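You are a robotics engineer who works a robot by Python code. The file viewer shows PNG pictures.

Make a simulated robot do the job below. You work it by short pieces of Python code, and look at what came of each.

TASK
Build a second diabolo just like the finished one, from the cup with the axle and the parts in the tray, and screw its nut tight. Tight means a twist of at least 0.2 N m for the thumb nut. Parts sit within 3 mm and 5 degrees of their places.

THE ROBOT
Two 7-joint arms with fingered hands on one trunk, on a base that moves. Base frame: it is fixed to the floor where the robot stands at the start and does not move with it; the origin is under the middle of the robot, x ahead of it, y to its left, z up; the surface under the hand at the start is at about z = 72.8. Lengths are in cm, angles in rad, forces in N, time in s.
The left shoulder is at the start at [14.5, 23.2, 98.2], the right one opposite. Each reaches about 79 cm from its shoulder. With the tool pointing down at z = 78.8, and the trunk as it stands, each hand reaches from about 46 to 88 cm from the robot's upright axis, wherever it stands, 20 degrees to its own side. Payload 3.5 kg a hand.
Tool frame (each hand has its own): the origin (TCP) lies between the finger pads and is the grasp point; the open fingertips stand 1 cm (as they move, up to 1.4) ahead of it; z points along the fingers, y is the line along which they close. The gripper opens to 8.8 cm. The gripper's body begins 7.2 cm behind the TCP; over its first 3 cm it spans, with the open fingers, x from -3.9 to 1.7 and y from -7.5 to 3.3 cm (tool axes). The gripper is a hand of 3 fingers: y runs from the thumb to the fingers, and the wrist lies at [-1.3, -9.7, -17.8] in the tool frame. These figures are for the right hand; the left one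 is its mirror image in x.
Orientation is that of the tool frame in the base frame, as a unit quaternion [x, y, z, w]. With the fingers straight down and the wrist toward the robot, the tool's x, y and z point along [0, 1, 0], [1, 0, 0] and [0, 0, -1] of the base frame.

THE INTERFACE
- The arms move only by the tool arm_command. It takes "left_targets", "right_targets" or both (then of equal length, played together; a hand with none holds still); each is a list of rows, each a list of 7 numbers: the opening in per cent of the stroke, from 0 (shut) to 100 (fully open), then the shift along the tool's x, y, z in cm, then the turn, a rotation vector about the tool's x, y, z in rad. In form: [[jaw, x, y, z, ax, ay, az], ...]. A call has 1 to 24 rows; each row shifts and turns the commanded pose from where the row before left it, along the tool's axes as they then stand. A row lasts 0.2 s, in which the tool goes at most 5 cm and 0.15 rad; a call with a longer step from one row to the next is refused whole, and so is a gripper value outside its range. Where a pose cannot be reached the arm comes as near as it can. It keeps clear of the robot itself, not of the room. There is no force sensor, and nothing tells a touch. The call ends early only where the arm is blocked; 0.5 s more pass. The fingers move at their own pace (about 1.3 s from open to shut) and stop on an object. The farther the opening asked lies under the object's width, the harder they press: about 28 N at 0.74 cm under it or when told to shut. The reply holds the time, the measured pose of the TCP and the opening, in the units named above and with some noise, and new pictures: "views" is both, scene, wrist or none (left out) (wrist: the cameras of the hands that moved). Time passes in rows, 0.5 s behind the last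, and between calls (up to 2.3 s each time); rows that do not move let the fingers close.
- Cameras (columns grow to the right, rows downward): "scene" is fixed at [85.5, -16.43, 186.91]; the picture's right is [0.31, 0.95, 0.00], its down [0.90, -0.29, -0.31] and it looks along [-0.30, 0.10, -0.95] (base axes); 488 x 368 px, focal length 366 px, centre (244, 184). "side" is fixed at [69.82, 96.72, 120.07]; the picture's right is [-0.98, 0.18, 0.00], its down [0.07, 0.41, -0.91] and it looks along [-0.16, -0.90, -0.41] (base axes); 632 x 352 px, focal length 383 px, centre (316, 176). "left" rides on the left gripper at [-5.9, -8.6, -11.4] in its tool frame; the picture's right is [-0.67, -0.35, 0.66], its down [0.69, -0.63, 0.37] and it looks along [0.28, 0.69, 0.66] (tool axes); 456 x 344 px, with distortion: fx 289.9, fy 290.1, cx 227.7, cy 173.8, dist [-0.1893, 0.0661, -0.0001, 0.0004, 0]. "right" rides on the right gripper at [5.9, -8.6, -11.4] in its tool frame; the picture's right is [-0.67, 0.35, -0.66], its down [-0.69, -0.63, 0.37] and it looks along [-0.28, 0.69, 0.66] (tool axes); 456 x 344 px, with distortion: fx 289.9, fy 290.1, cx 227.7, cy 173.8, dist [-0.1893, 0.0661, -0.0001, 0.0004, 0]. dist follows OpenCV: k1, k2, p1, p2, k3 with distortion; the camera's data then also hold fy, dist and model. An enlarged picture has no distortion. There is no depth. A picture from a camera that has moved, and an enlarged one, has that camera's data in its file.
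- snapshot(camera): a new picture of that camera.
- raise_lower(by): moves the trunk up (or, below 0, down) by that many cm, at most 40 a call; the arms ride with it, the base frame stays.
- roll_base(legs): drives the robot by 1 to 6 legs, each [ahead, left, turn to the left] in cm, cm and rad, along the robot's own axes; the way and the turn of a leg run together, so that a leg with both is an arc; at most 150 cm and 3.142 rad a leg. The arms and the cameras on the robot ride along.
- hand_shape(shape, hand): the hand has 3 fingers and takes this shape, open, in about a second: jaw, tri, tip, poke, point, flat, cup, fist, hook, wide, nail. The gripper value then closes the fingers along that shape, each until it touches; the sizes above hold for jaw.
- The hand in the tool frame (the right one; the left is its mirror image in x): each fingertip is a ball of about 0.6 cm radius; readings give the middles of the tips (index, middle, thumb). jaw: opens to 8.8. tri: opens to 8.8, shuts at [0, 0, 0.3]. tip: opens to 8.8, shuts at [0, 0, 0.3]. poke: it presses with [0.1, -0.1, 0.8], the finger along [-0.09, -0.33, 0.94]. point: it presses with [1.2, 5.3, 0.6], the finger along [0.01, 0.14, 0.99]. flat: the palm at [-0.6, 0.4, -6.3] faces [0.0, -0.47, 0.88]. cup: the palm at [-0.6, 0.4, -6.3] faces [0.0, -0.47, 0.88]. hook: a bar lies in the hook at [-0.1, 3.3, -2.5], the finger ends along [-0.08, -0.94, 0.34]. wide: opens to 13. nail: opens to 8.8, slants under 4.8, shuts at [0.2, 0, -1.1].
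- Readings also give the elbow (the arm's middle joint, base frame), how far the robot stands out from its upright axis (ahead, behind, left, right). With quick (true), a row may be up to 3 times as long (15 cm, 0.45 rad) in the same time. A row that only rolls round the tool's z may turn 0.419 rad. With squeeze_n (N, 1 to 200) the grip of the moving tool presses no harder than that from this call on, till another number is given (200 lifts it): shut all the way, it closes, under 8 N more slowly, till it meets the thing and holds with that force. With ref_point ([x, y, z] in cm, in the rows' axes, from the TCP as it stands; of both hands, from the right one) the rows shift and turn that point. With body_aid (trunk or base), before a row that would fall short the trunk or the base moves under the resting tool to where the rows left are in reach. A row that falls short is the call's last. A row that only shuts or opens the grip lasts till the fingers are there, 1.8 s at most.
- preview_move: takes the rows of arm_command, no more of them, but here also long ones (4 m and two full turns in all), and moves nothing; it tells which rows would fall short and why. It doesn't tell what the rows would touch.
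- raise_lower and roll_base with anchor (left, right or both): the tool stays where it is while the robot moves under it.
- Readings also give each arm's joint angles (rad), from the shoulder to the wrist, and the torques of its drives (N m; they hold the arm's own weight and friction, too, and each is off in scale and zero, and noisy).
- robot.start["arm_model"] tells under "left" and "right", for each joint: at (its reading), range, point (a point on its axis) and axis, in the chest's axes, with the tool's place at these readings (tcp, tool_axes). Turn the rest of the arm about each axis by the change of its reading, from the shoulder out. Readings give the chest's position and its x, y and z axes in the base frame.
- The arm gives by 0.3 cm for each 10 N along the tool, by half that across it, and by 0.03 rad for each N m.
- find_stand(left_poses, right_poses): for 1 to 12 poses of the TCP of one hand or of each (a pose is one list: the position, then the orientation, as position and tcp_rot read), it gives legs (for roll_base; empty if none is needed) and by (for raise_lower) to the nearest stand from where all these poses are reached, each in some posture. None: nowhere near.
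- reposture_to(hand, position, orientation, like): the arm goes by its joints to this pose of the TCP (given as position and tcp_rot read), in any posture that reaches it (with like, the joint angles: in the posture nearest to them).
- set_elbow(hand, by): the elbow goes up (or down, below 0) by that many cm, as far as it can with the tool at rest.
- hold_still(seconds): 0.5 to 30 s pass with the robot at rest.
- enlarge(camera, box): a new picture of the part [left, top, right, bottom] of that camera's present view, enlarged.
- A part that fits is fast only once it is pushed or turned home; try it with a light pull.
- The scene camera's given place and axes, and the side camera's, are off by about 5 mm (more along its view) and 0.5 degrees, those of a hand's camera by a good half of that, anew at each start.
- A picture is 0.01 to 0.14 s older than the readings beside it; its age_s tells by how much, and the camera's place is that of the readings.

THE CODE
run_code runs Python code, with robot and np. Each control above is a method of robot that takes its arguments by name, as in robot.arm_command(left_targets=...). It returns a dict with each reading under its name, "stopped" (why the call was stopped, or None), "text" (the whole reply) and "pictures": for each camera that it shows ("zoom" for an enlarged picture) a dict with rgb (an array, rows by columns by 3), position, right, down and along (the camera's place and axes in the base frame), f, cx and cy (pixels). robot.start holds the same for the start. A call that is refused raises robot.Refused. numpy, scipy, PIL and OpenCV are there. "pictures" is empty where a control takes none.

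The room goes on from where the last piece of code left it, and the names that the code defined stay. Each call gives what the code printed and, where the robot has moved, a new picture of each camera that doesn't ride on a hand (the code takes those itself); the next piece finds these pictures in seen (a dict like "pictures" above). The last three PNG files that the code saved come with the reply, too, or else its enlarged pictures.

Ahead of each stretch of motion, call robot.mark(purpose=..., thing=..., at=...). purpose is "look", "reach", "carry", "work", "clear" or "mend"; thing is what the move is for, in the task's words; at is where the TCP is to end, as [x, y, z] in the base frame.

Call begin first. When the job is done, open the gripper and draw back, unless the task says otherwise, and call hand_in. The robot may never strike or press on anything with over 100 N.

Request:
begin()

```text
The code runs in /workdir/runs/start0.
time: 0.0
left_position: [45.49, 20.09, 98.44]
left_tcp_rot: [0.707, 0.708, -0.001, -0.001]
left_finger_gap: 8.77
left_shape: jaw
left_fingertips: [[-0.49, 4.83, 0.13], [0.9, 5.04, 0.17], [0.02, -5.06, 0.12]]
left_joint angles: [1.937, 1.536, -0.771, 2.36, 2.313, -2.084, 2.016]
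left_joint torques: [6.54, 1.05, 2.49, -2.58, -0.43, 0.1, 0.04]
left_elbow: [29.26, 47.85, 107.46]
right_position: [44.19, -15.46, 106.89]
right_tcp_rot: [0.707, 0.707, -0.001, -0.001]
right_finger_gap: 8.73
right_shape: jaw
right_fingertips: [[0.54, 4.92, 0.26], [-0.88, 4.96, 0.29], [-0.01, -5.01, 0.12]]
right_joint angles: [2.471, 1.393, -1.108, 2.15, -2.129, 2.18, -2.566]
right_joint torques: [8.22, -0.25, 3.76, -3.33, -0.2, -0.28, 0.04]
right_elbow: [30.48, -43.49, 114.92]
trunk travel left (down, up): [-7.5, 38.0]
robot x, y, heading: [0.24, -0.1, 0.001]
stands out: [51.9, 24.4, 54.5, 50.0]
chest position: [8.52, -0.05, 97.88]
chest axes: [[0.9282, -0.0001, -0.372], [0.0, 1.0, -0.0002], [0.372, 0.0002, 0.9282]]
at 0 s; pictures: scene, side
```

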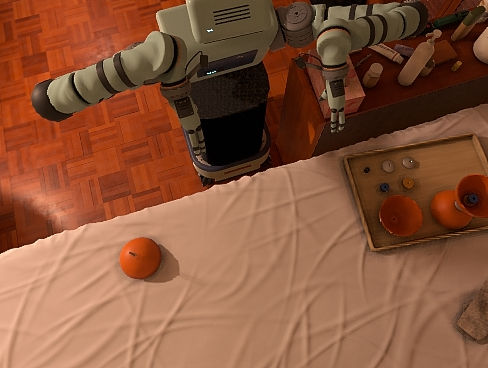

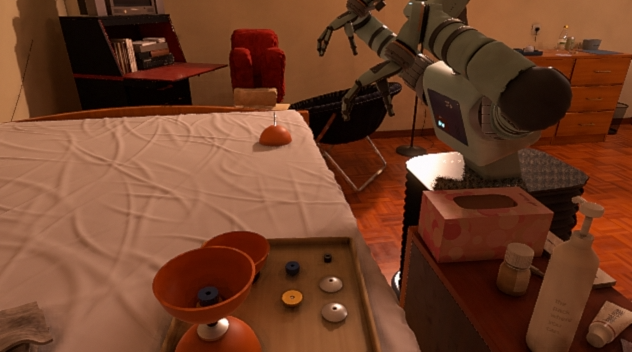

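```python
from PIL import Image
import cv2
def save(p,name,scale=1):
    im=Image.fromarray(np.asarray(p['rgb']).astype(np.uint8))
    if scale!=1: im=im.resize((im.width*scale,im.height*scale),Image.LANCZOS)
    im.save(name)
Z={}
def zoom(cam,box,name):
    r=robot.enlarge(camera=cam,box=box)
    p=r['pictures']['zoom']; Z[name]=p; save(p,name+'.png'); print(name,p['rgb'].shape,{k:v for k,v in p.items() if k!='rgb'})
    return p
zoom('scene',[340,130,488,250],'a')
zoom('side',[140,215,380,352],'b')
zoom('side',[240,100,310,160],'c')
print(robot.start.keys()); print(robot.start['arm_model'])
```

```text
a (368, 488, 3) {'position': array([ 85.5 , -16.43, 186.91]), 'right': array([0.3077, 0.9515, 0.    ]), 'down': array([ 0.904 , -0.2923, -0.3121]), 'along': array([-0.2969,  0.096 , -0.9501]), 'f': 1123.3, 'cx': -260.3, 'cy': 165.6, 'age_s': 0.08}
b (352, 632, 3) {'position': array([ 69.82,  96.72, 120.07]), 'right': array([-0.9845,  0.1756,  0.    ]), 'down': array([ 0.0722,  0.4051, -0.9114]), 'along': array([-0.16  , -0.8973, -0.4115]), 'f': 984.0, 'cx': 459.9, 'cy': -100.2, 'age_s': 0.097}
c (352, 632, 3) {'position': array([ 69.82,  96.72, 120.07]), 'right': array([-0.9845,  0.1756,  0.    ]), 'down': array([ 0.0722,  0.4051, -0.9114]), 'along': array([-0.16  , -0.8973, -0.4115]), 'f': 2246.7, 'cx': 556.5, 'cy': 445.9, 'age_s': 0.097}
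dict_keys(['stopped', 'text', 'time', 'left_position', 'left_tcp_rot', 'left_finger_gap', 'left_shape', 'left_fingertips', 'left_joint angles', 'left_joint torques', 'left_elbow', 'right_position', 'right_tcp_rot', 'right_finger_gap', 'right_shape', 'right_fingertips', 'right_joint angles', 'right_joint torques', 'right_elbow', 'trunk travel left (down, up)', 'robot x, y, heading', 'stands out', 'chest position', 'chest axes', 'pictures', 'arm_model'])
{'left': {'at': [1.93732, 1.53519, -0.77161, 2.35951, 2.31343, -2.08462, 2.01498], 'range': [[-1.15192, 2.96706], [-0.40143, 2.56563], [-2.56563, 2.56563], [0.03491, 2.51327], [-2.86234, 2.86234], [-2.86234, 2.86234], [-3.00197, 3.00197]], 'point': [[3.55, 17.28, 0.01], [5.4, 23.22, 2.6], [8.16, 31.05, 6.15], [15.62, 47.93, 16.75], [17.27, 39.93, 21.78], [17.91, 21.3, 27.29], [22.63, 21.3, 24.46]], 'axis': [[0.0013, -0.9553, -0.2957], [-0.3622, -0.2761, 0.8903], [-0.3057, -0.8671, -0.3933], [0.8837, -0.1046, -0.4562], [-0.0329, 0.9584, -0.2836], [-0.8317, 0.3712, -0.4129], [-0.8572, -0.0005, 0.515]], 'slides': [False, False, False, False, False, False, False], 'tcp': [33.56, 20.04, 14.43], 'tool_axes': [[-0.0009, 1.0, -0.0005], [0.9272, 0.001, 0.3747], [0.3747, -0.0001, -0.9272]]}, 'right': {'at': [2.47086, 1.39277, -1.10759, 2.15007, -2.12913, 2.17974, -2.56598], 'range': [[-1.15192, 2.96706], [-0.40143, 2.56563], [-2.56563, 2.56563], [0.03491, 2.51327], [-2.86234, 2.86234], [-2.86234, 2.86234], [-3.00197, 3.00197]], 'point': [[3.55, -17.32, 0.0], [4.78, -23.01, 3.4], [7.34, -29.71, 8.89], [13.71, -43.45, 23.83], [14.28, -35.44, 29.08], [13.55, -16.83, 34.64], [18.26, -16.82, 31.81]], 'axis': [[-0.0012, -0.9554, 0.2953], [0.7859, -0.1835, -0.5905], [0.2834, -0.7419, 0.6077], [-0.9487, -0.1241, 0.2909], [-0.0376, 0.9576, 0.2858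], [0.1857, 0.727, -0.6611], [0.8572, 0.0007, -0.515]], 'slides': [False, False, False, False, False, False, False], 'tcp': [29.19, -15.54, 21.78], 'tool_axes': [[-0.0003, 1.0, 0.0008], [0.9272, 0.0, 0.3746], [0.3746, 0.0009, -0.9272]]}}
at 0 s; pictures: a.png, b.png, c.png
```

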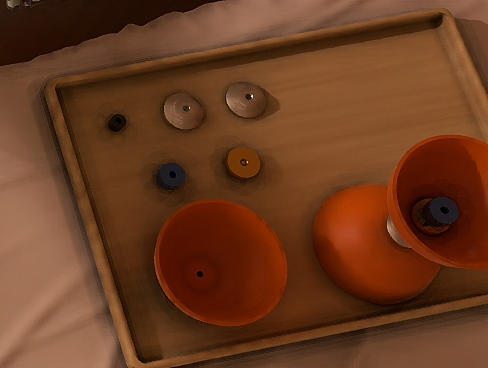

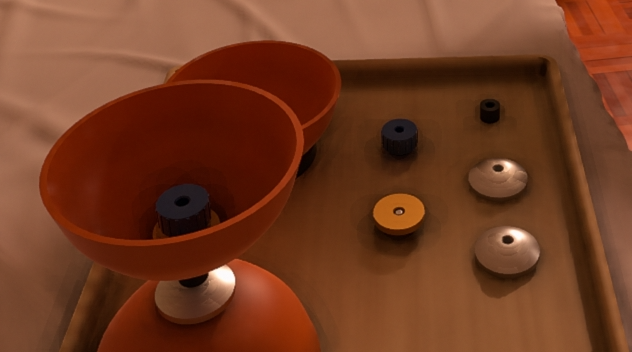

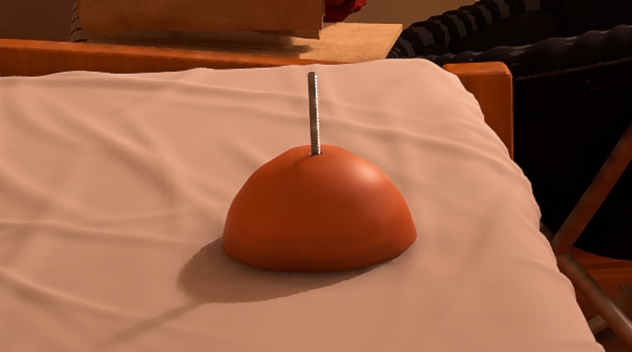

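```python
zoom('side',[175,270,265,352],'d')
zoom('side',[270,245,360,330],'e')
zoom('scene',[425,165,488,235],'f')
```

```text
d (352, 632, 3) {'position': array([ 69.82,  96.72, 120.07]), 'right': array([-0.9845,  0.1756,  0.    ]), 'down': array([ 0.0722,  0.4051, -0.9114]), 'along': array([-0.16  , -0.8973, -0.4115]), 'f': 1643.9, 'cx': 728.1, 'cy': -403.5, 'age_s': 0.097}
e (352, 632, 3) {'position': array([ 69.82,  96.72, 120.07]), 'right': array([-0.9845,  0.1756,  0.    ]), 'down': array([ 0.0722,  0.4051, -0.9114]), 'along': array([-0.16  , -0.8973, -0.4115]), 'f': 1585.9, 'cx': 320.1, 'cy': -285.7, 'age_s': 0.097}
f (368, 488, 3) {'position': array([ 85.5 , -16.43, 186.91]), 'right': array([0.3077, 0.9515, 0.    ]), 'down': array([ 0.904 , -0.2923, -0.3121]), 'along': array([-0.2969,  0.096 , -0.9501]), 'f': 1925.6, 'cx': -794.7, 'cy': 99.9, 'age_s': 0.08}
at 0 s; pictures: d.png, e.png, f.png
```

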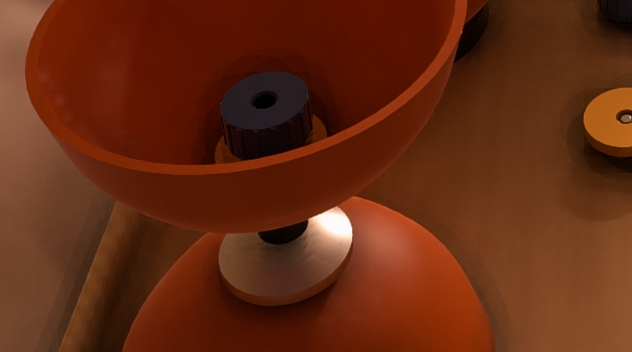

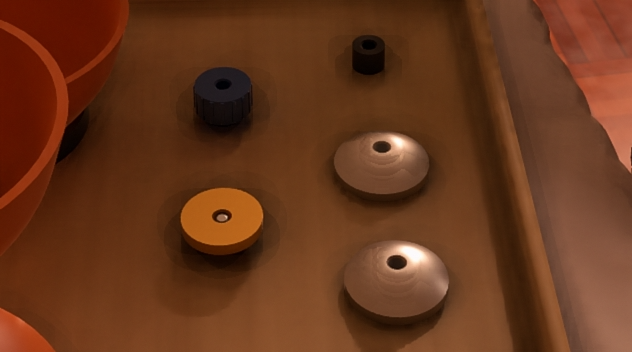

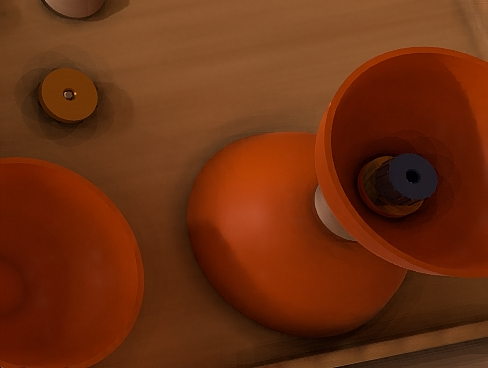

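```python
zoom('scene',[355,150,425,200],'g')
zoom('scene',[105,228,185,288],'h')
zoom('side',[195,225,285,285],'i')
```

```text
g (368, 488, 3) {'position': array([ 85.5 , -16.43, 186.91]), 'right': array([0.3077, 0.9515, 0.    ]), 'down': array([ 0.904 , -0.2923, -0.3121]), 'along': array([-0.2969,  0.096 , -0.9501]), 'f': 2553.5, 'cx': -773.8, 'cy': 246.7, 'age_s': 0.08}
h (368, 488, 3) {'position': array([ 85.5 , -16.43, 186.91]), 'right': array([0.3077, 0.9515, 0.    ]), 'down': array([ 0.904 , -0.2923, -0.3121]), 'along': array([-0.2969,  0.096 , -0.9501]), 'f': 2234.3, 'cx': 847.9, 'cy': -267.4, 'age_s': 0.08}
i (352, 632, 3) {'position': array([ 69.82,  96.72, 120.07]), 'right': array([-0.9845,  0.1756,  0.    ]), 'down': array([ 0.0722,  0.4051, -0.9114]), 'along': array([-0.16  , -0.8973, -0.4115]), 'f': 2246.7, 'cx': 761.9, 'cy': -287.5, 'age_s': 0.097}
at 0 s; pictures: g.png, h.png, i.png
```

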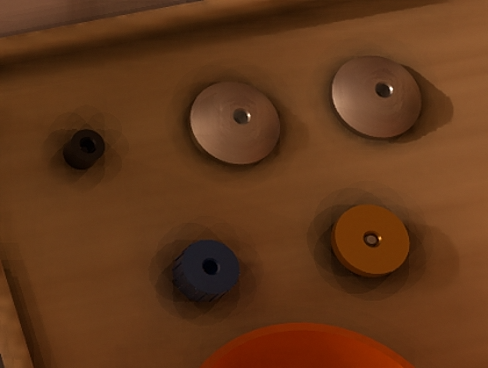

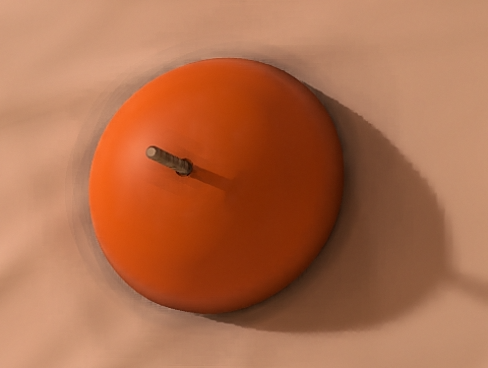

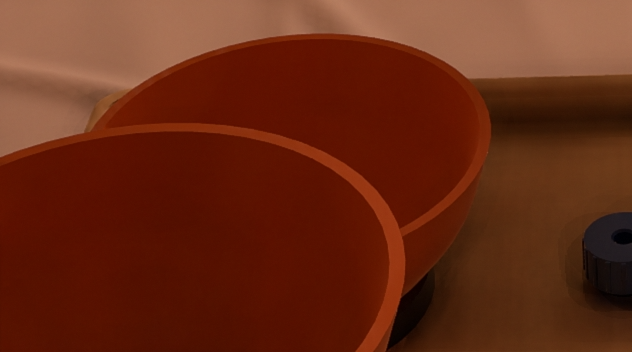

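```python
from scipy.spatial.transform import Rotation as Rot
np.set_printoptions(precision=3,suppress=True,linewidth=150)
def ray(p,u,v):
    if 'dist' in p and p['dist'] is not None:
        K=np.array([[p['f'],0,p['cx']],[0,p.get('fy',p['f']),p['cy']],[0,0,1]])
        x,y=cv2.undistortPoints(np.array([[[u,v]]],float),K,np.array(p['dist'],float)).ravel()
    else: x,y=(u-p['cx'])/p['f'],(v-p['cy'])/p['f']
    d=np.array(p['right'])*x+np.array(p['down'])*y+np.array(p['along'])
    return np.array(p['position'],float),d/np.linalg.norm(d)
def onz(p,u,v,z):
    o,d=ray(p,u,v); return o+d*(z-o[2])/d[2]
def tri(*obs):
    A=np.zeros((3,3));b=np.zeros(3);rs=[ray(*o) for o in obs]
    for o,d in rs:
        M=np.eye(3)-np.outer(d,d);A+=M;b+=M@o
    X=np.linalg.solve(A,b)
    return X,np.array([np.linalg.norm(np.cross(X-o,d)) for o,d in rs])
def proj(p,X):
    X=np.atleast_2d(X)-np.array(p['position']); c=np.stack([X@p['right'],X@p['down'],X@p['along']],1)
    x,y=c[:,0]/c[:,2],c[:,1]/c[:,2]
    if 'dist' in p and p['dist'] is not None:
        k=p['dist'];r2=x*x+y*y;s=1+k[0]*r2+k[1]*r2*r2
        x,y=x*s+2*k[2]*x*y+k[3]*(r2+2*x*x),y*s+k[2]*(r2+2*y*y)+2*k[3]*x*y
    return np.stack([p['f']*x+p['cx'],p.get('fy',p['f'])*y+p['cy']],1)
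for n,a,b in [('spacer',(87,145),(368.5,44)),('hub1',(241,116),(382,147)),('hub2',(384,89),(397,262)),('nut',(210,266),(223,84)),('washer',(371.5,239),(222,215.5))]:
    print(n,tri((Z['g'],*a),(Z['e'],*b)))
print('axle top',tri((Z['h'],152,152),(Z['c'],312,73)))
print('axle base',tri((Z['h'],185,168),(Z['c'],316,153)))
print('model nut',tri((Z['f'],413,176),(Z['d'],264.5,99)))
for c in ['left','right']:
    r=robot.snapshot(camera=c);p=r['pictures'][c];Z[c+'0']=p;save(p,c+'0.png',2);print({k:v for k,v in p.items() if k!='rgb'})
```

```text
spacer (array([57.191, 35.197, 74.129]), array([0.723, 0.723]))
hub1 (array([58.124, 42.695, 74.183]), array([0.702, 0.702]))
hub2 (array([59.002, 49.668, 74.291]), array([0.684, 0.684]))
nut (array([64.55 , 37.818, 74.761]), array([0.743, 0.743]))
washer (array([65.566, 45.762, 74.243]), array([0.74, 0.74]))
axle top (array([ 61.548, -42.774,  82.966]), array([0.945, 0.945]))
axle base (array([ 61.582, -42.747,  77.737]), array([0.999, 0.999]))
model nut (array([77.582, 55.355, 85.32 ]), array([0.73, 0.73]))
{'position': array([ 36.87,  14.13, 109.84]), 'right': array([-0.348, -0.671, -0.654]), 'down': array([-0.631,  0.684, -0.366]), 'along': array([ 0.693,  0.286, -0.662]), 'f': 289.9, 'cx': 227.7, 'cy': 173.8, 'fy': 290.1, 'dist': array([-0.189,  0.066, -0.   ,  0.   ,  0.   ]), 'model': 'radial', 'age_s': 0.034}
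{'position': array([ 35.76,  -9.77, 118.34]), 'right': array([ 0.35 , -0.671,  0.654]), 'down': array([-0.63 , -0.685, -0.366]), 'along': array([ 0.693, -0.284, -0.662]), 'f': 289.9, 'cx': 227.7, 'cy': 173.8, 'fy': 290.1, 'dist': array([-0.189,  0.066, -0.   ,  0.   ,  0.   ]), 'model': 'radial', 'age_s': 0.034}
at 0 s; pictures: left0.png, right0.png
```

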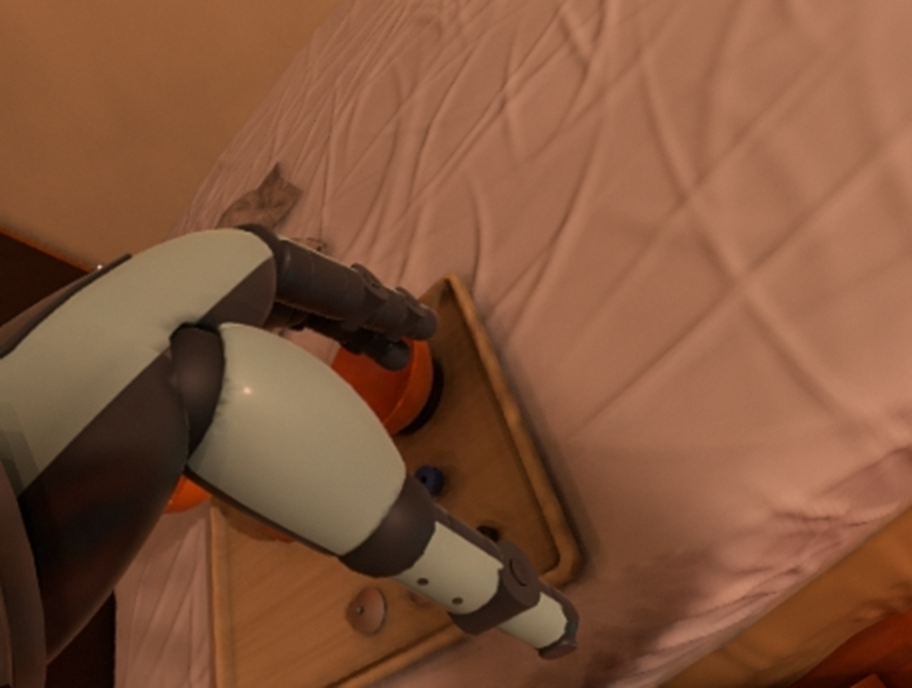

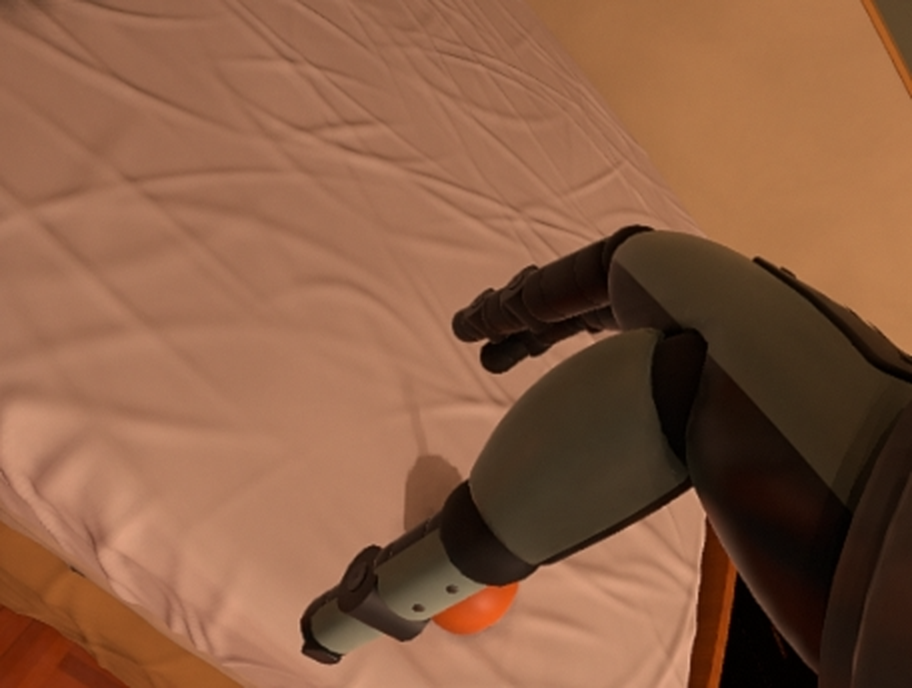

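```python
S0=robot.start
def pose(r,h): return np.array(r[h+'_position'],float),Rot.from_quat(r[h+'_tcp_rot']).as_matrix()
def tips(r,h):
    p,R=pose(r,h); return p+np.array(r[h+'_fingertips'])@R.T
def draw(p,pts,name,col=(0,255,0),scale=2,gain=1.0,base=None):
    im=np.clip(np.asarray(p['rgb']).astype(float)*gain,0,255).astype(np.uint8)
    im=cv2.resize(im,None,fx=scale,fy=scale,interpolation=cv2.INTER_CUBIC)
    if pts is not None:
      for u,v in proj(p,pts):
        if abs(u)<1e4 and abs(v)<1e4: cv2.circle(im,(int(round((u+.5)*scale-.5)),int(round((v+.5)*scale-.5))),1,col,-1)
    Image.fromarray(im).save(name); return im
for h in ['left','right']:
    T=tips(S0,h);print(h,T,proj(S0['pictures']['scene'],T),proj(S0['pictures']['side'],T))
p=zoom('side',[305,30,405,130],'j');draw(p,np.vstack([tips(S0,'left'),tips(S0,'right')]),'j.png',gain=1.8)
p=zoom('scene',[300,85,380,145],'k');draw(p,tips(S0,'left'),'k.png',gain=1.8)
p=zoom('scene',[155,110,235,170],'l');draw(p,tips(S0,'right'),'l.png',gain=1.8)
```

```text
left [[50.32  19.607 98.296]
 [50.528 20.997 98.256]
 [40.43  20.103 98.334]] [[331.618 129.185]
 [336.692 128.479]
 [319.74   97.803]] [[342.656 115.671]
 [343.266 117.663]
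 [387.96  113.946]]
right [[ 49.109 -14.92  106.616]
 [ 49.149 -16.34  106.586]
 [ 39.18  -15.47  106.784]] [[203.016 149.238]
 [197.33  151.126]
 [189.692 114.191]] [[318.76   54.947]
 [317.726  54.46 ]
 [352.096  53.372]]
j (352, 632, 3) {'position': array([ 69.82,  96.72, 120.07]), 'right': array([-0.985,  0.176,  0.   ]), 'down': array([ 0.072,  0.405, -0.911]), 'along': array([-0.16 , -0.897, -0.411]), 'f': 1348.0, 'cx': 178.7, 'cy': 513.9, 'age_s': 0.097}
k (368, 488, 3) {'position': array([ 85.5 , -16.43, 186.91]), 'right': array([0.308, 0.952, 0.   ]), 'down': array([ 0.904, -0.292, -0.312]), 'along': array([-0.297,  0.096, -0.95 ]), 'f': 2234.3, 'cx': -341.6, 'cy': 604.9, 'age_s': 0.08}
l (368, 488, 3) {'position': array([ 85.5 , -16.43, 186.91]), 'right': array([0.308, 0.952, 0.   ]), 'down': array([ 0.904, -0.292, -0.312]), 'along': array([-0.297,  0.096, -0.95 ]), 'f': 2234.3, 'cx': 542.9, 'cy': 452.4, 'age_s': 0.08}
at 0 s; pictures: j.png, k.png, l.png
```

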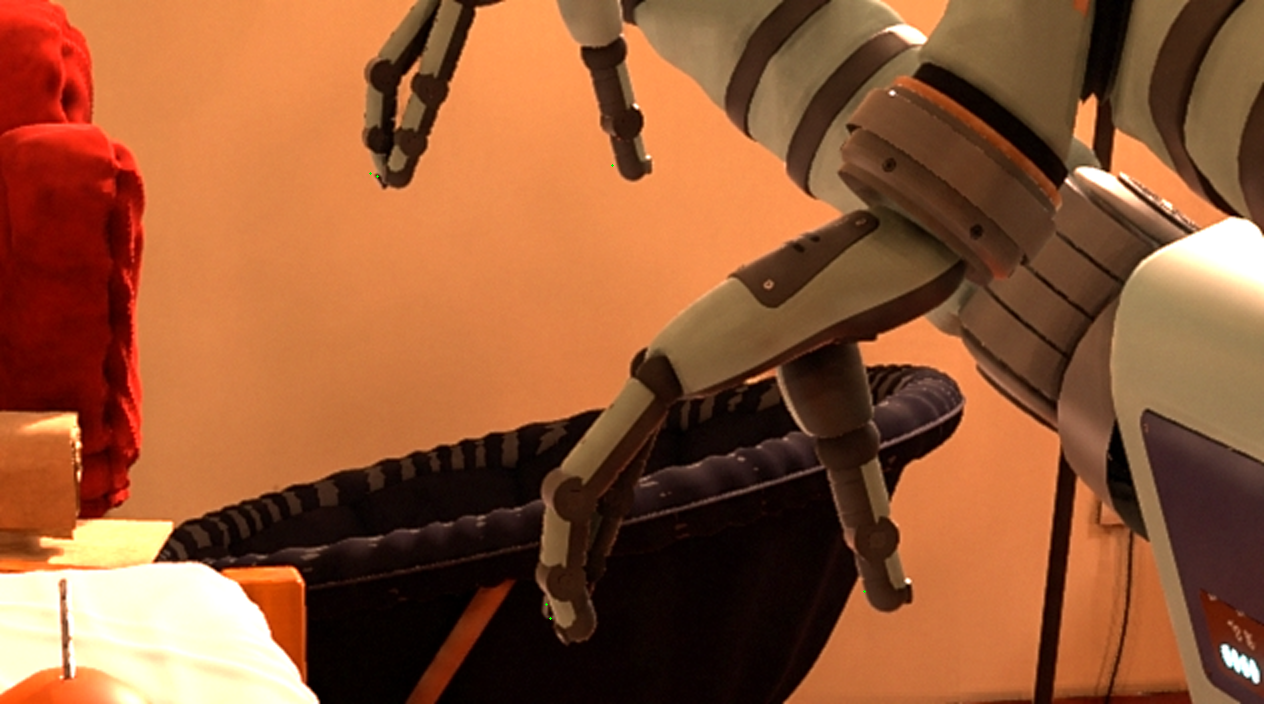

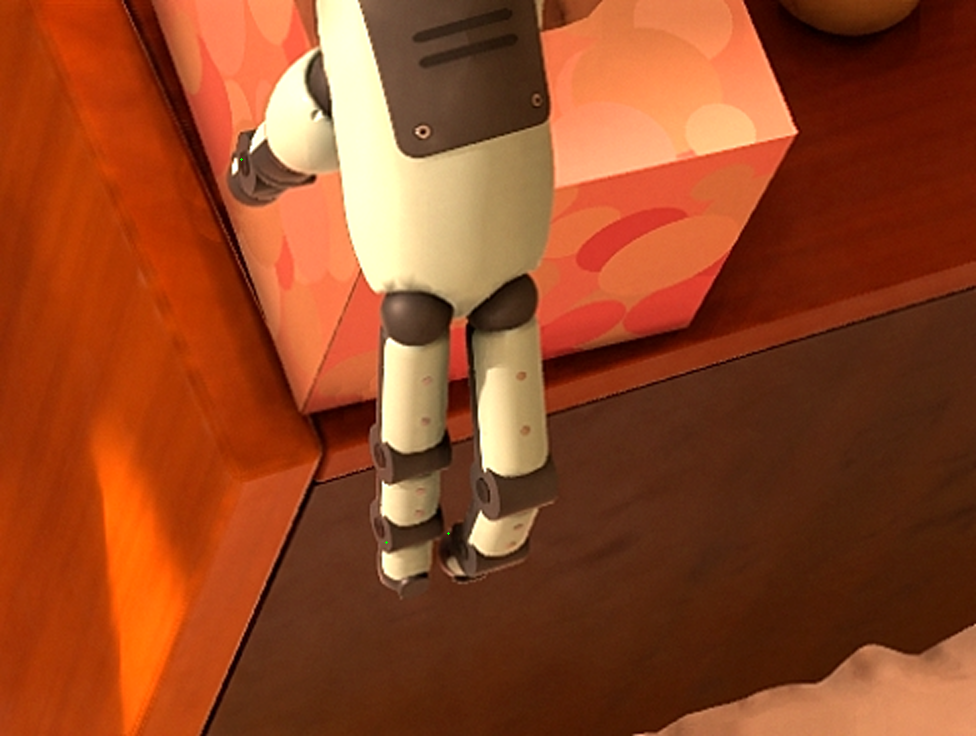

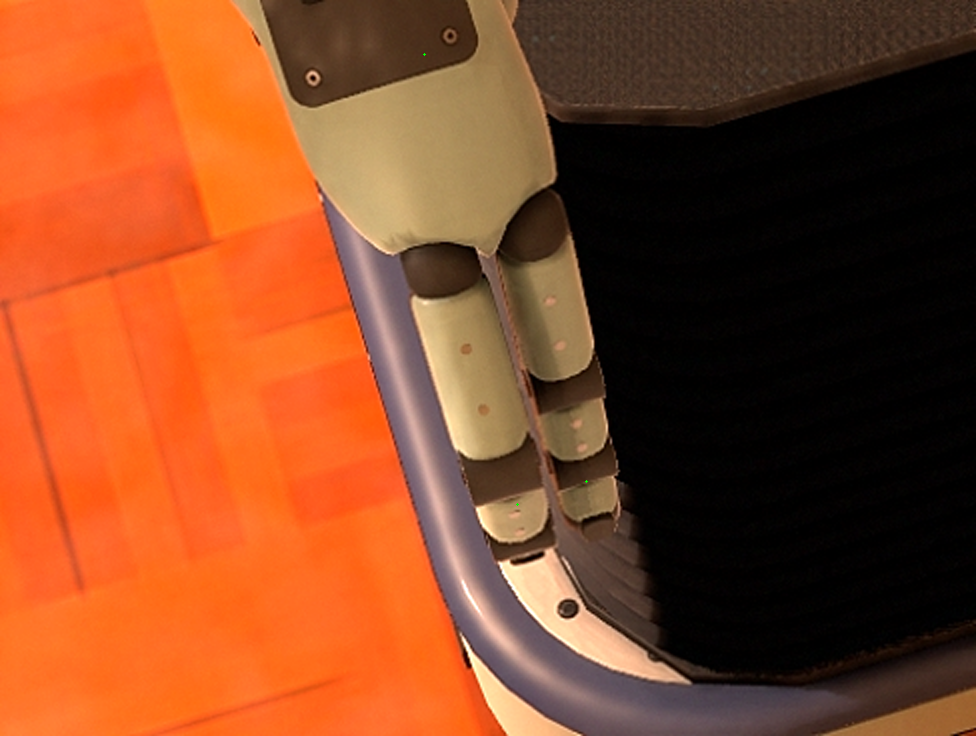

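```python
p=zoom('left',[160,215,320,335],'m');draw(p,tips(S0,'left'),'m.png',gain=1.8)
p=zoom('left',[160,120,280,210],'n');draw(p,tips(S0,'left'),'n.png',gain=1.8)
p=zoom('right',[135,135,295,344],'o');draw(p,tips(S0,'right'),'o.png',gain=1.8)
```

```text
m (347, 456, 3) {'position': array([ 36.87,  14.13, 109.84]), 'right': array([-0.348, -0.671, -0.654]), 'down': array([-0.631,  0.684, -0.366]), 'along': array([ 0.693,  0.286, -0.662]), 'f': 756.3, 'cx': 192.6, 'cy': -108.0, 'age_s': 0.034}
n (347, 456, 3) {'position': array([ 36.87,  14.13, 109.84]), 'right': array([-0.348, -0.671, -0.654]), 'down': array([-0.631,  0.684, -0.366]), 'along': array([ 0.693,  0.286, -0.662]), 'f': 1085.2, 'cx': 257.8, 'cy': 207.0, 'age_s': 0.034}
o (347, 456, 3) {'position': array([ 35.76,  -9.77, 118.34]), 'right': array([ 0.35 , -0.671,  0.654]), 'down': array([-0.63 , -0.685, -0.366]), 'along': array([ 0.693, -0.284, -0.662]), 'f': 446.8, 'cx': 249.8, 'cy': 61.1, 'age_s': 0.034}
at 0 s; pictures: m.png, n.png, o.png
```

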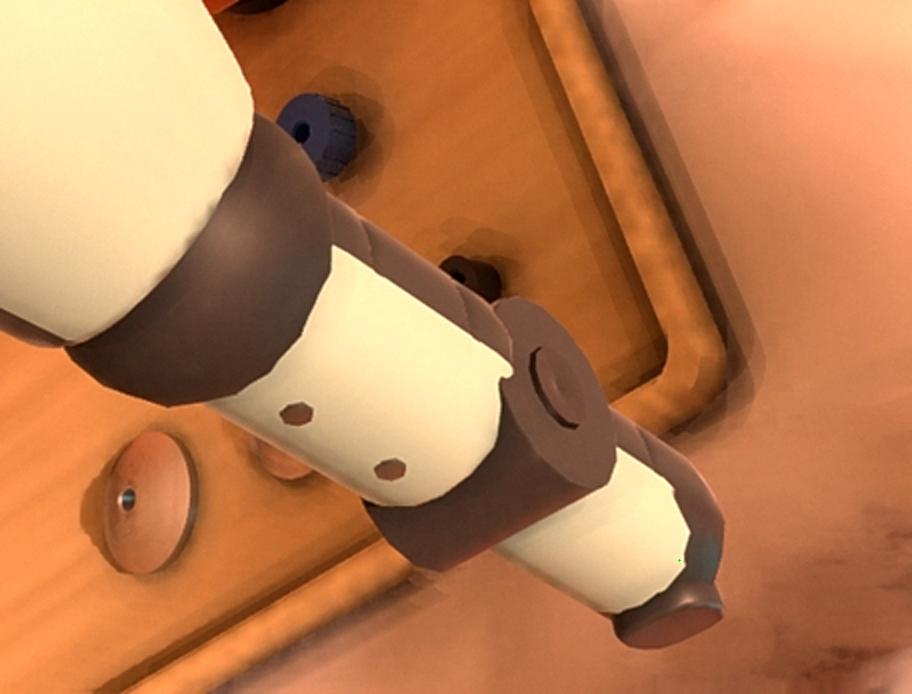

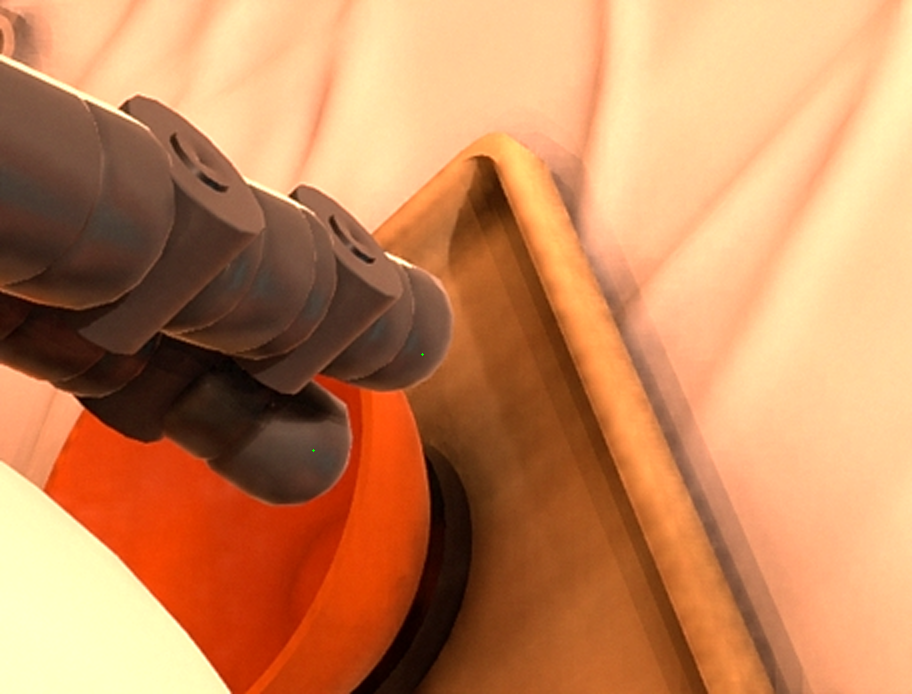

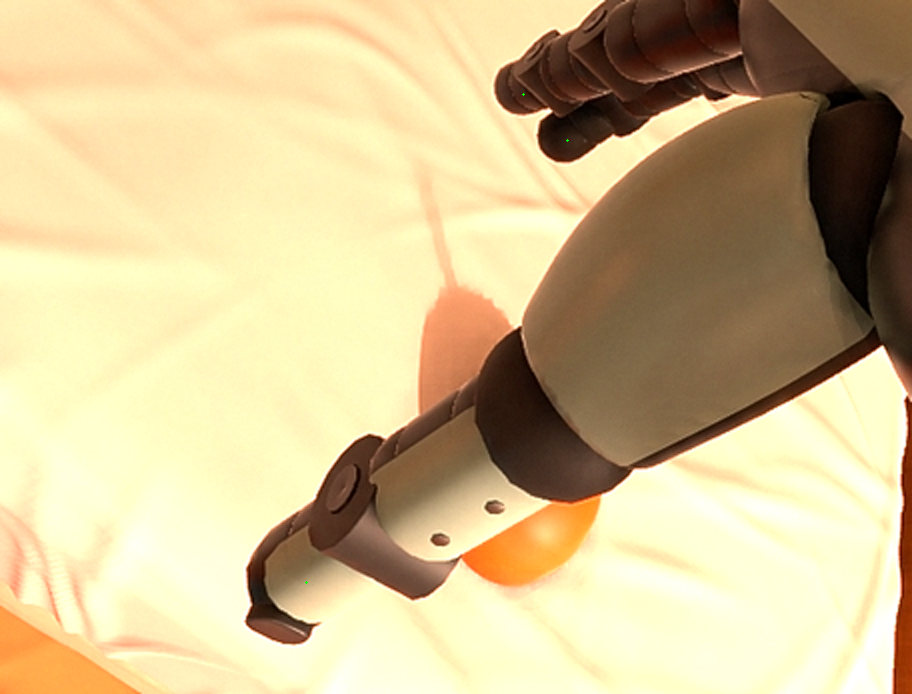

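```python
from scipy.optimize import least_squares
CAMS=['scene','side','left','right']
CAL={c:np.zeros(6) for c in CAMS}
def fix(p,cam,cal=None):
    e=(cal or CAL)[cam]
    M=np.stack([p['right'],p['down'],p['along']],1)
    U,_,Vt=np.linalg.svd(M);M=U@Vt
    M2=M@Rot.from_rotvec(e[3:]).as_matrix()
    q=dict(p);q['position']=np.array(p['position'])+M@e[:3];q['right'],q['down'],q['along']=M2.T
    return q
ZC=dict(a='scene',b='side',c='side',d='side',e='side',f='scene',g='scene',h='scene',i='side',j='side',k='scene',l='scene',m='left',n='left',o='right',left0='left',right0='right')
def P(n): return fix(Z[n],ZC[n])
def h2(u,v,s=2): return ((u+.5)/s-.5,(v+.5)/s-.5)
TL,TR=tips(S0,'left'),tips(S0,'right')
# known points: (pic,X,uv,sigma_cm)
KN=[('j',TR[2],h2(633,164),.15),('j',TR[0],h2(397,172),.2),('j',TL[2],h2(886,592),.15),('j',TL[1],h2(575,622),.15),
    ('k',TL[0],h2(405,570),.2),('k',TL[1],h2(467,555),.2),('k',TL[2],h2(255,183),.2),('l',TR[0],h2(591,508),.2),('l',TR[1],h2(516,529),.2),
    ('n',TL[0],h2(388,325),.12),('n',TL[1],h2(287,441),.12),('m',TL[2],h2(650,545),.15),('o',TR[0],h2(521,88),.12),('o',TR[1],h2(565,136),.12),('o',TR[2],h2(292,582),.15)]
OB={'spacer':[('g',87,145),('e',368.5,44),('m',*h2(456,279))],'hub1':[('g',241,116),('e',382,147)],'hub2':[('g',384,89),('e',397,262),('m',*h2(126,499))],
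    'nut':[('g',210,266),('e',223,84),('m',*h2(301,132))],'washer':[('g',371.5,239),('e',222,215.5)],'axtop0':[('h',152,152),('c',312,73)],'axbase0':[('h',185,168),('c',316,153)],'mnut':[('f',413,176),('d',264.5,99)]}
PTS={}
def bundle(verbose=True,sig=0.04):
    names=list(OB)
    x0=np.concatenate([CAL[c] for c in CAMS]+[tri(*[(P(o[0]),o[1],o[2]) for o in OB[n]])[0] for n in names])
    def res(x,show=False):
        cal={c:x[6*i:6*i+6] for i,c in enumerate(CAMS)};r=[]
        cache={}
        def Q(n):
            if n not in cache: cache[n]=fix(Z[n],ZC[n],cal)
            return cache[n]
        for c in CAMS:
            k=1 if c in('scene','side') else .6
            r+=list(cal[c][:3]/(np.array([.4,.4,.7])*k))+list(cal[c][3:]/(0.007*k))
        def err(n,X,uv):
            q=Q(n);d=(X-q['position'])@q['along'];return (proj(q,X)[0]-uv)*d/q['f'],d
        for n,X,uv,s in KN:
            e,d=err(n,X,np.array(uv));r+=list(e/s)
            if show: print('K',n,e)
        for i,nm in enumerate(names):
            X=x[24+3*i:27+3*i];es=[]
            for o in OB[nm]:
                e,d=err(o[0],X,np.array(o[1:3]));s=sig if ZC[o[0]] in('scene','side') else np.hypot(sig,0.002*d);r+=list(e/s);es.append((o[0],np.round(e,2).tolist()))
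            if show: print(nm,X,es)
        return np.array(r)
    s=least_squares(res,x0)
    for i,c in enumerate(CAMS): CAL[c]=s.x[6*i:6*i+6]
    for i,nm in enumerate(names): PTS[nm]=s.x[24+3*i:27+3*i]
    if verbose: res(s.x,True);print({c:(CAL[c][:3].round(2),np.degrees(CAL[c][3:]).round(2)) for c in CAMS},s.cost)
bundle()
sc,sd=fix(S0['pictures']['scene'],'scene'),fix(S0['pictures']['side'],'side')
print('pump',tri((sc,436,33),(sd,590,205)));print('tissue corner',tri((sc,365,96),(sd,444,222)));print('jar',tri((sc,376,68),(sd,519,250)))
print('cup hole',onz(P('a'),200,274,74.3), onz(P('a'),200,274,75))
```

```text
K j [ 0.02  -0.008]
K j [0.078 0.152]
K j [0.042 0.011]
K j [-0.061 -0.077]
K k [-0.07  -0.096]
K k [-0.063  0.04 ]
K k [-0.005 -0.049]
K l [0.009 0.024]
K l [0.109 0.069]
K n [0.04  0.083]
K n [-0.021 -0.077]
K m [ 0.001 -0.008]
K o [-0.022  0.027]
K o [-0.01  -0.003]
K o [ 0.074 -0.005]
spacer [57.128 34.919 74.183] [('g', [-0.0, 0.01]), ('e', [-0.0, -0.0]), ('m', [-0.01, 0.05])]
hub1 [58.023 42.404 74.193] [('g', [0.0, 0.0]), ('e', [0.0, -0.0])]
hub2 [58.871 49.373 74.258] [('g', [0.0, -0.0]), ('e', [0.0, -0.0]), ('m', [0.03, -0.02])]
nut [64.471 37.575 74.802] [('g', [0.0, 0.01]), ('e', [0.01, -0.0]), ('m', [0.0, -0.01])]
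washer [65.459 45.507 74.24 ] [('g', [-0.0, -0.01]), ('e', [-0.01, 0.0])]
axtop0 [ 61.754 -42.482  83.215] [('h', [0.0, 0.01]), ('c', [0.01, -0.0])]
axbase0 [ 61.778 -42.465  77.985] [('h', [-0.0, -0.01]), ('c', [-0.01, 0.0])]
mnut [77.465 55.122 85.318] [('f', [-0.0, -0.0]), ('d', [-0.01, 0.0])]
{'scene': (array([-0.04, -0.16,  0.69]), array([ 0.29, -0.09,  0.06])), 'side': (array([-0.16, -0.27, -0.19]), array([-0.16, -0.39,  0.05])), 'left': (array([0.2 , 0.13, 0.06]), array([-0.07,  0.14, -0.01])), 'right': (array([0.06, 0.09, 0.18]), array([-0.02, -0.  , -0.02]))} 5.051063785715023
pump (array([29.476, 61.364, 97.328]), array([0.006, 0.006]))
tissue corner (array([36.063, 40.368, 83.1  ]), array([0.194, 0.194]))
jar (array([26.559, 49.06 , 81.702]), array([0.139, 0.139]))
cup hole [75.005 35.944 74.3  ] [75.069 35.617 75.   ]
at 0 s; pictures: none, as the robot has not moved
```

```python
def circ(c,r,n=(0,0,1),N=48):
    n=np.array(n,float);n/=np.linalg.norm(n);a=np.cross(n,[1,0,0] if abs(n[0])<.9 else [0,1,0]);a/=np.linalg.norm(a);b=np.cross(n,a)
    t=np.linspace(0,2*np.pi,N,endpoint=False);return np.array(c)+r*(np.outer(np.cos(t),a)+np.outer(np.sin(t),b))
def ez(z): return np.array([0,0,z],float)
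pts=[]
for h in ['hub1','hub2']:
    pts+=[circ(PTS[h]-ez(.85),2.1),circ(PTS[h]-ez(1.2),2.1),circ(PTS[h],.38,N=10)]
pts+=[circ(PTS['spacer'],.75,N=20),circ(PTS['spacer']-ez(1.2),.75,N=20),circ(PTS['nut'],1.3),circ(PTS['nut']-ez(1.8),1.3),circ(PTS['washer'],1.7),circ(PTS['washer']-ez(.5),1.7)]
pts=np.vstack(pts)
draw(P('e'),pts,'t1.png',gain=1.8);draw(P('g'),pts,'t2.png',gain=1.8)
A=PTS['axbase0']
draw(P('c'),np.vstack([circ([A[0],A[1],72.8],6,N=100),circ(A-ez(0.0),.8,N=12)]),'t3.png',gain=1.3)
```

```text
at 0 s; pictures: t1.png, t2.png, t3.png
```

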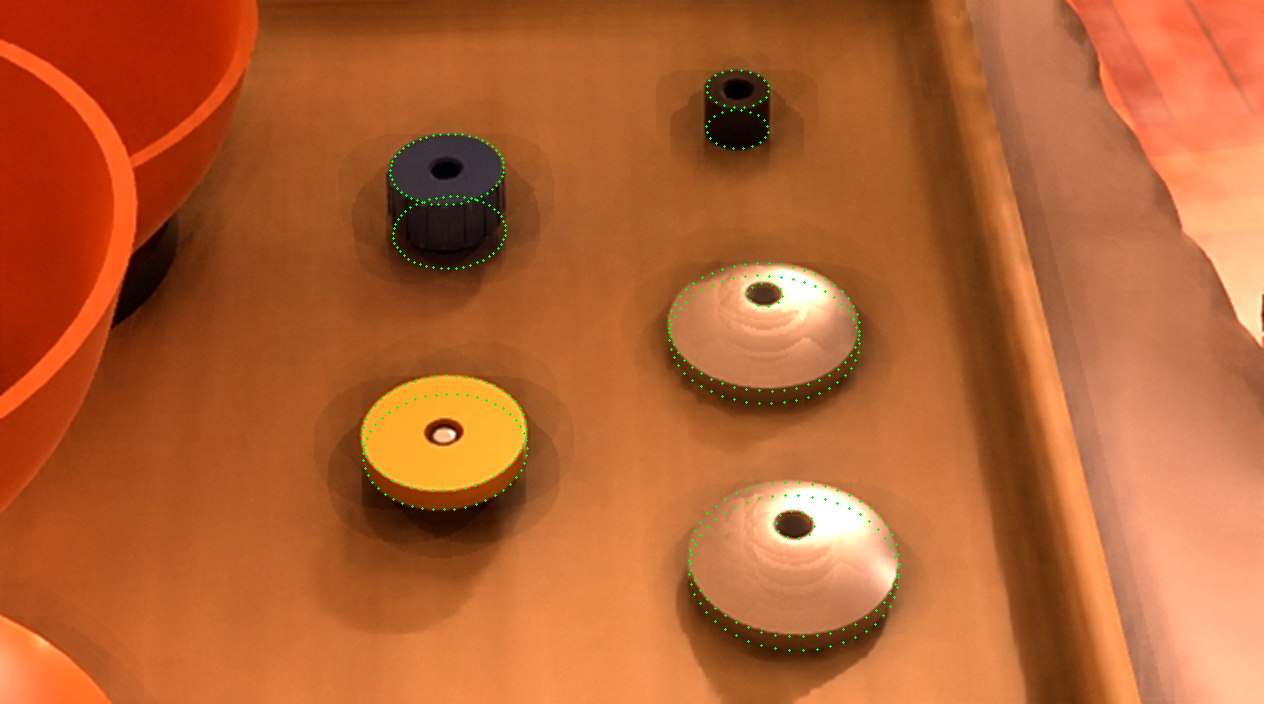

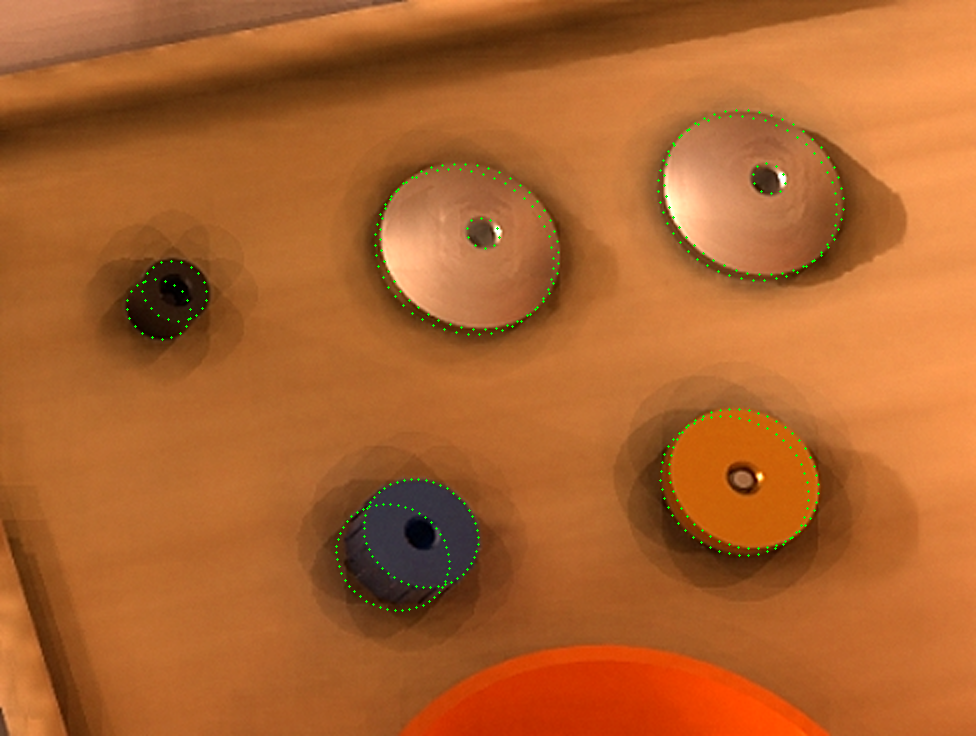

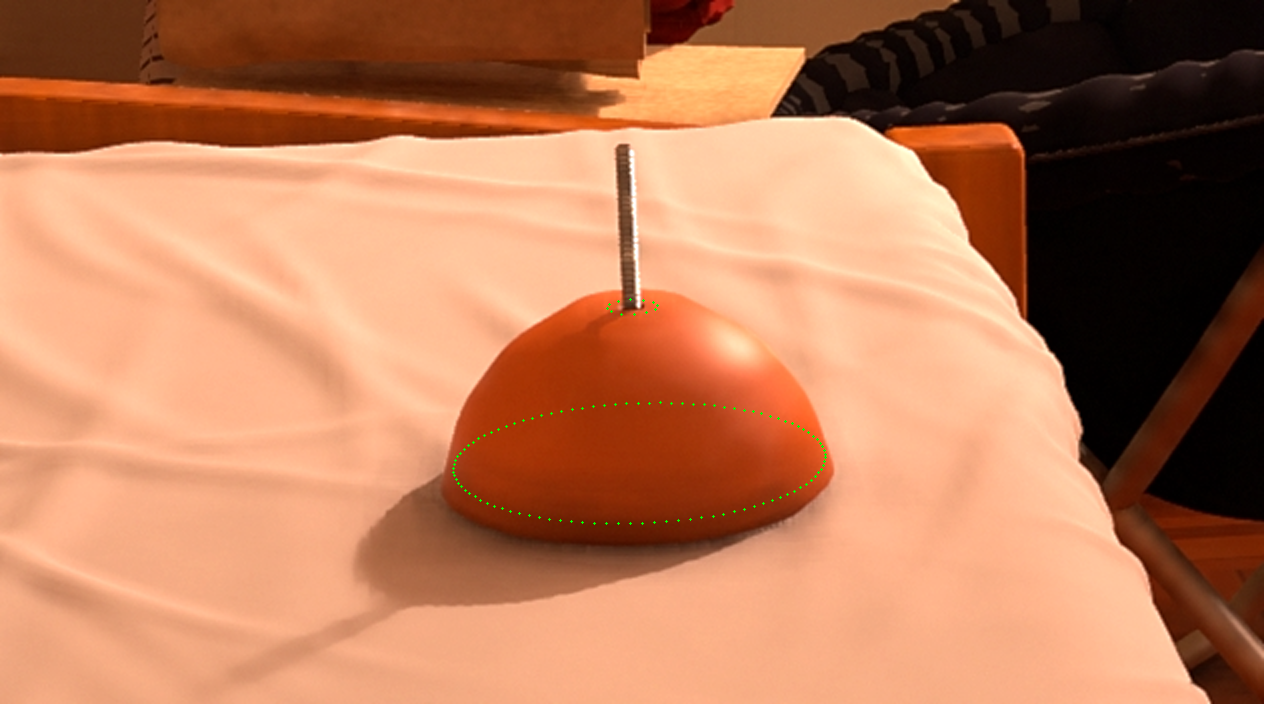

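```python
AM=S0['arm_model'];LAST=S0
def fk(h,q,r=None):
    r=r or LAST;m=AM[h];R=np.eye(3);t=np.zeros(3);pts=[];axs=[]
    for i in range(7):
        a=np.array(m['axis'][i]);a=a/np.linalg.norm(a);p=np.array(m['point'][i])
        pts.append(R@p+t);axs.append(R@a)
        Ri=Rot.from_rotvec(a*(q[i]-m['at'][i])).as_matrix()
        t=R@(p-Ri@p)+t;R=R@Ri
    C=np.array(r['chest axes']).T;c=np.array(r['chest position'])
    return C@(R@np.array(m['tcp'])+t)+c,C@R@np.array(m['tool_axes']).T,np.array(pts)@C.T+c,np.array(axs)@C.T
def ik(h,p,R,q0,it=60,qn=None):
    q=np.array(q0,float);lo,hi=np.array(AM[h]['range']).T
    for _ in range(it):
        pp,RR,pts,axs=fk(h,q)
        e=np.r_[(p-pp)/30,Rot.from_matrix(R@RR.T).as_rotvec()]
        J=np.vstack([np.cross(axs,pp-pts).T/30,axs.T])
        Ji=J.T@np.linalg.inv(J@J.T+1e-4*np.eye(6))
        u=(q-(lo+hi)/2)/((hi-lo)/2);g=-0.15*u**7
        dq=Ji@e+(np.eye(7)-Ji@J)@g
        dq*=min(1,.3/np.abs(dq).max());q=np.clip(q+dq,lo+.03,hi-.03)
        if np.linalg.norm(e)<1e-4 and _>3:break
    return q,np.linalg.norm(e)*30
R0=np.array([[0,1,0],[1,0,0],[0,0,-1.]])
def Rd(yaw): return Rot.from_euler('z',yaw,degrees=True).as_matrix()@R0
for h in ['left','right']: print(fk(h,S0[h+'_joint angles'])[0],S0[h+'_position'])
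def steps(p0,R0_,p1,R1,jaw,n=None):
    w=Rot.from_matrix(R0_.T@R1).as_rotvec();d=p1-p0
    n=n or int(max(1,np.ceil(np.linalg.norm(d)/4.5),np.ceil(np.linalg.norm(w)/.14)))
    rows=[];R=R0_.copy()
    for i in range(n):
        rows.append([jaw,*(R.T@d/n),*(w/n)]);R=R@Rot.from_rotvec(w/n).as_matrix()
    return rows
pL,RL=pose(S0,'left');pR,RR=pose(S0,'right')
r=robot.preview_move(left_targets=steps(pL,RL,np.array([58.9,49.4,73.8]),Rd(25),50,n=2));print(r['text']);print(r.keys())
for B in [(56,0),(60,0),(60,10),(56,10),(56,18),(64,5)]:
    p=np.array([*B,85.]);q0,e=ik('left',p,Rd(0),S0['left_joint angles']);out=[]
    for s in (-1,1):
        q=q0.copy();y=0
        while abs(y)<360:
            q2,e=ik('left',p,Rd(y+s*10),q)
            if e>.1:break
            q=q2;y+=s*10
        out.append((y,q.round(1).tolist()))
    print(B,out)
```

```text
[45.035 19.997 98.794] [45.49, 20.09, 98.44]
[ 43.716 -15.6   107.235] [44.19, -15.46, 106.89]
every row is in reach
left fingertips at the last pose, as now bent (base frame): [[63.5, 51.0, 73.8], [63.0, 52.3, 73.7], [54.3, 47.2, 73.9]]
dict_keys(['stopped', 'text', 'every row is in reach', 'left fingertips at the last pose, as now bent (base frame)', 'pictures'])
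(56, 0) [(-140, [1.8, 0.5, -0.8, 1.1, 2.7, -2.3, -0.5]), (60, [2.6, 0.4, -2.1, 1.5, 2.5, -1.8, 2.9])]
(60, 0) [(-140, [1.8, 0.4, -0.8, 0.7, 2.7, -2.5, -0.6]), (70, [2.5, 0.3, -2.1, 1.2, 2.6, -1.9, 3.0])]
(60, 10) [(-130, [1.7, 0.7, -0.8, 1.1, 2.8, -2.3, -0.6]), (70, [2.5, 0.6, -2.1, 1.5, 2.4, -1.8, 2.9])]
(56, 10) [(-130, [1.6, 0.8, -0.8, 1.3, 2.8, -2.2, -0.5]), (70, [2.7, 0.6, -2.2, 1.7, 2.5, -1.7, 3.0])]
(56, 18) [(-120, [1.5, 1.0, -0.7, 1.4, 2.8, -2.2, -0.5]), (70, [2.6, 0.8, -2.2, 1.8, 2.3, -1.7, 3.0])]
(64, 5) [(-130, [1.9, 0.4, -0.6, 0.6, 2.6, -2.5, -0.7]), (80, [2.4, 0.3, -2.1, 1.0, 2.7, -2.0, 3.0])]
at 0 s; pictures: scene, side
```

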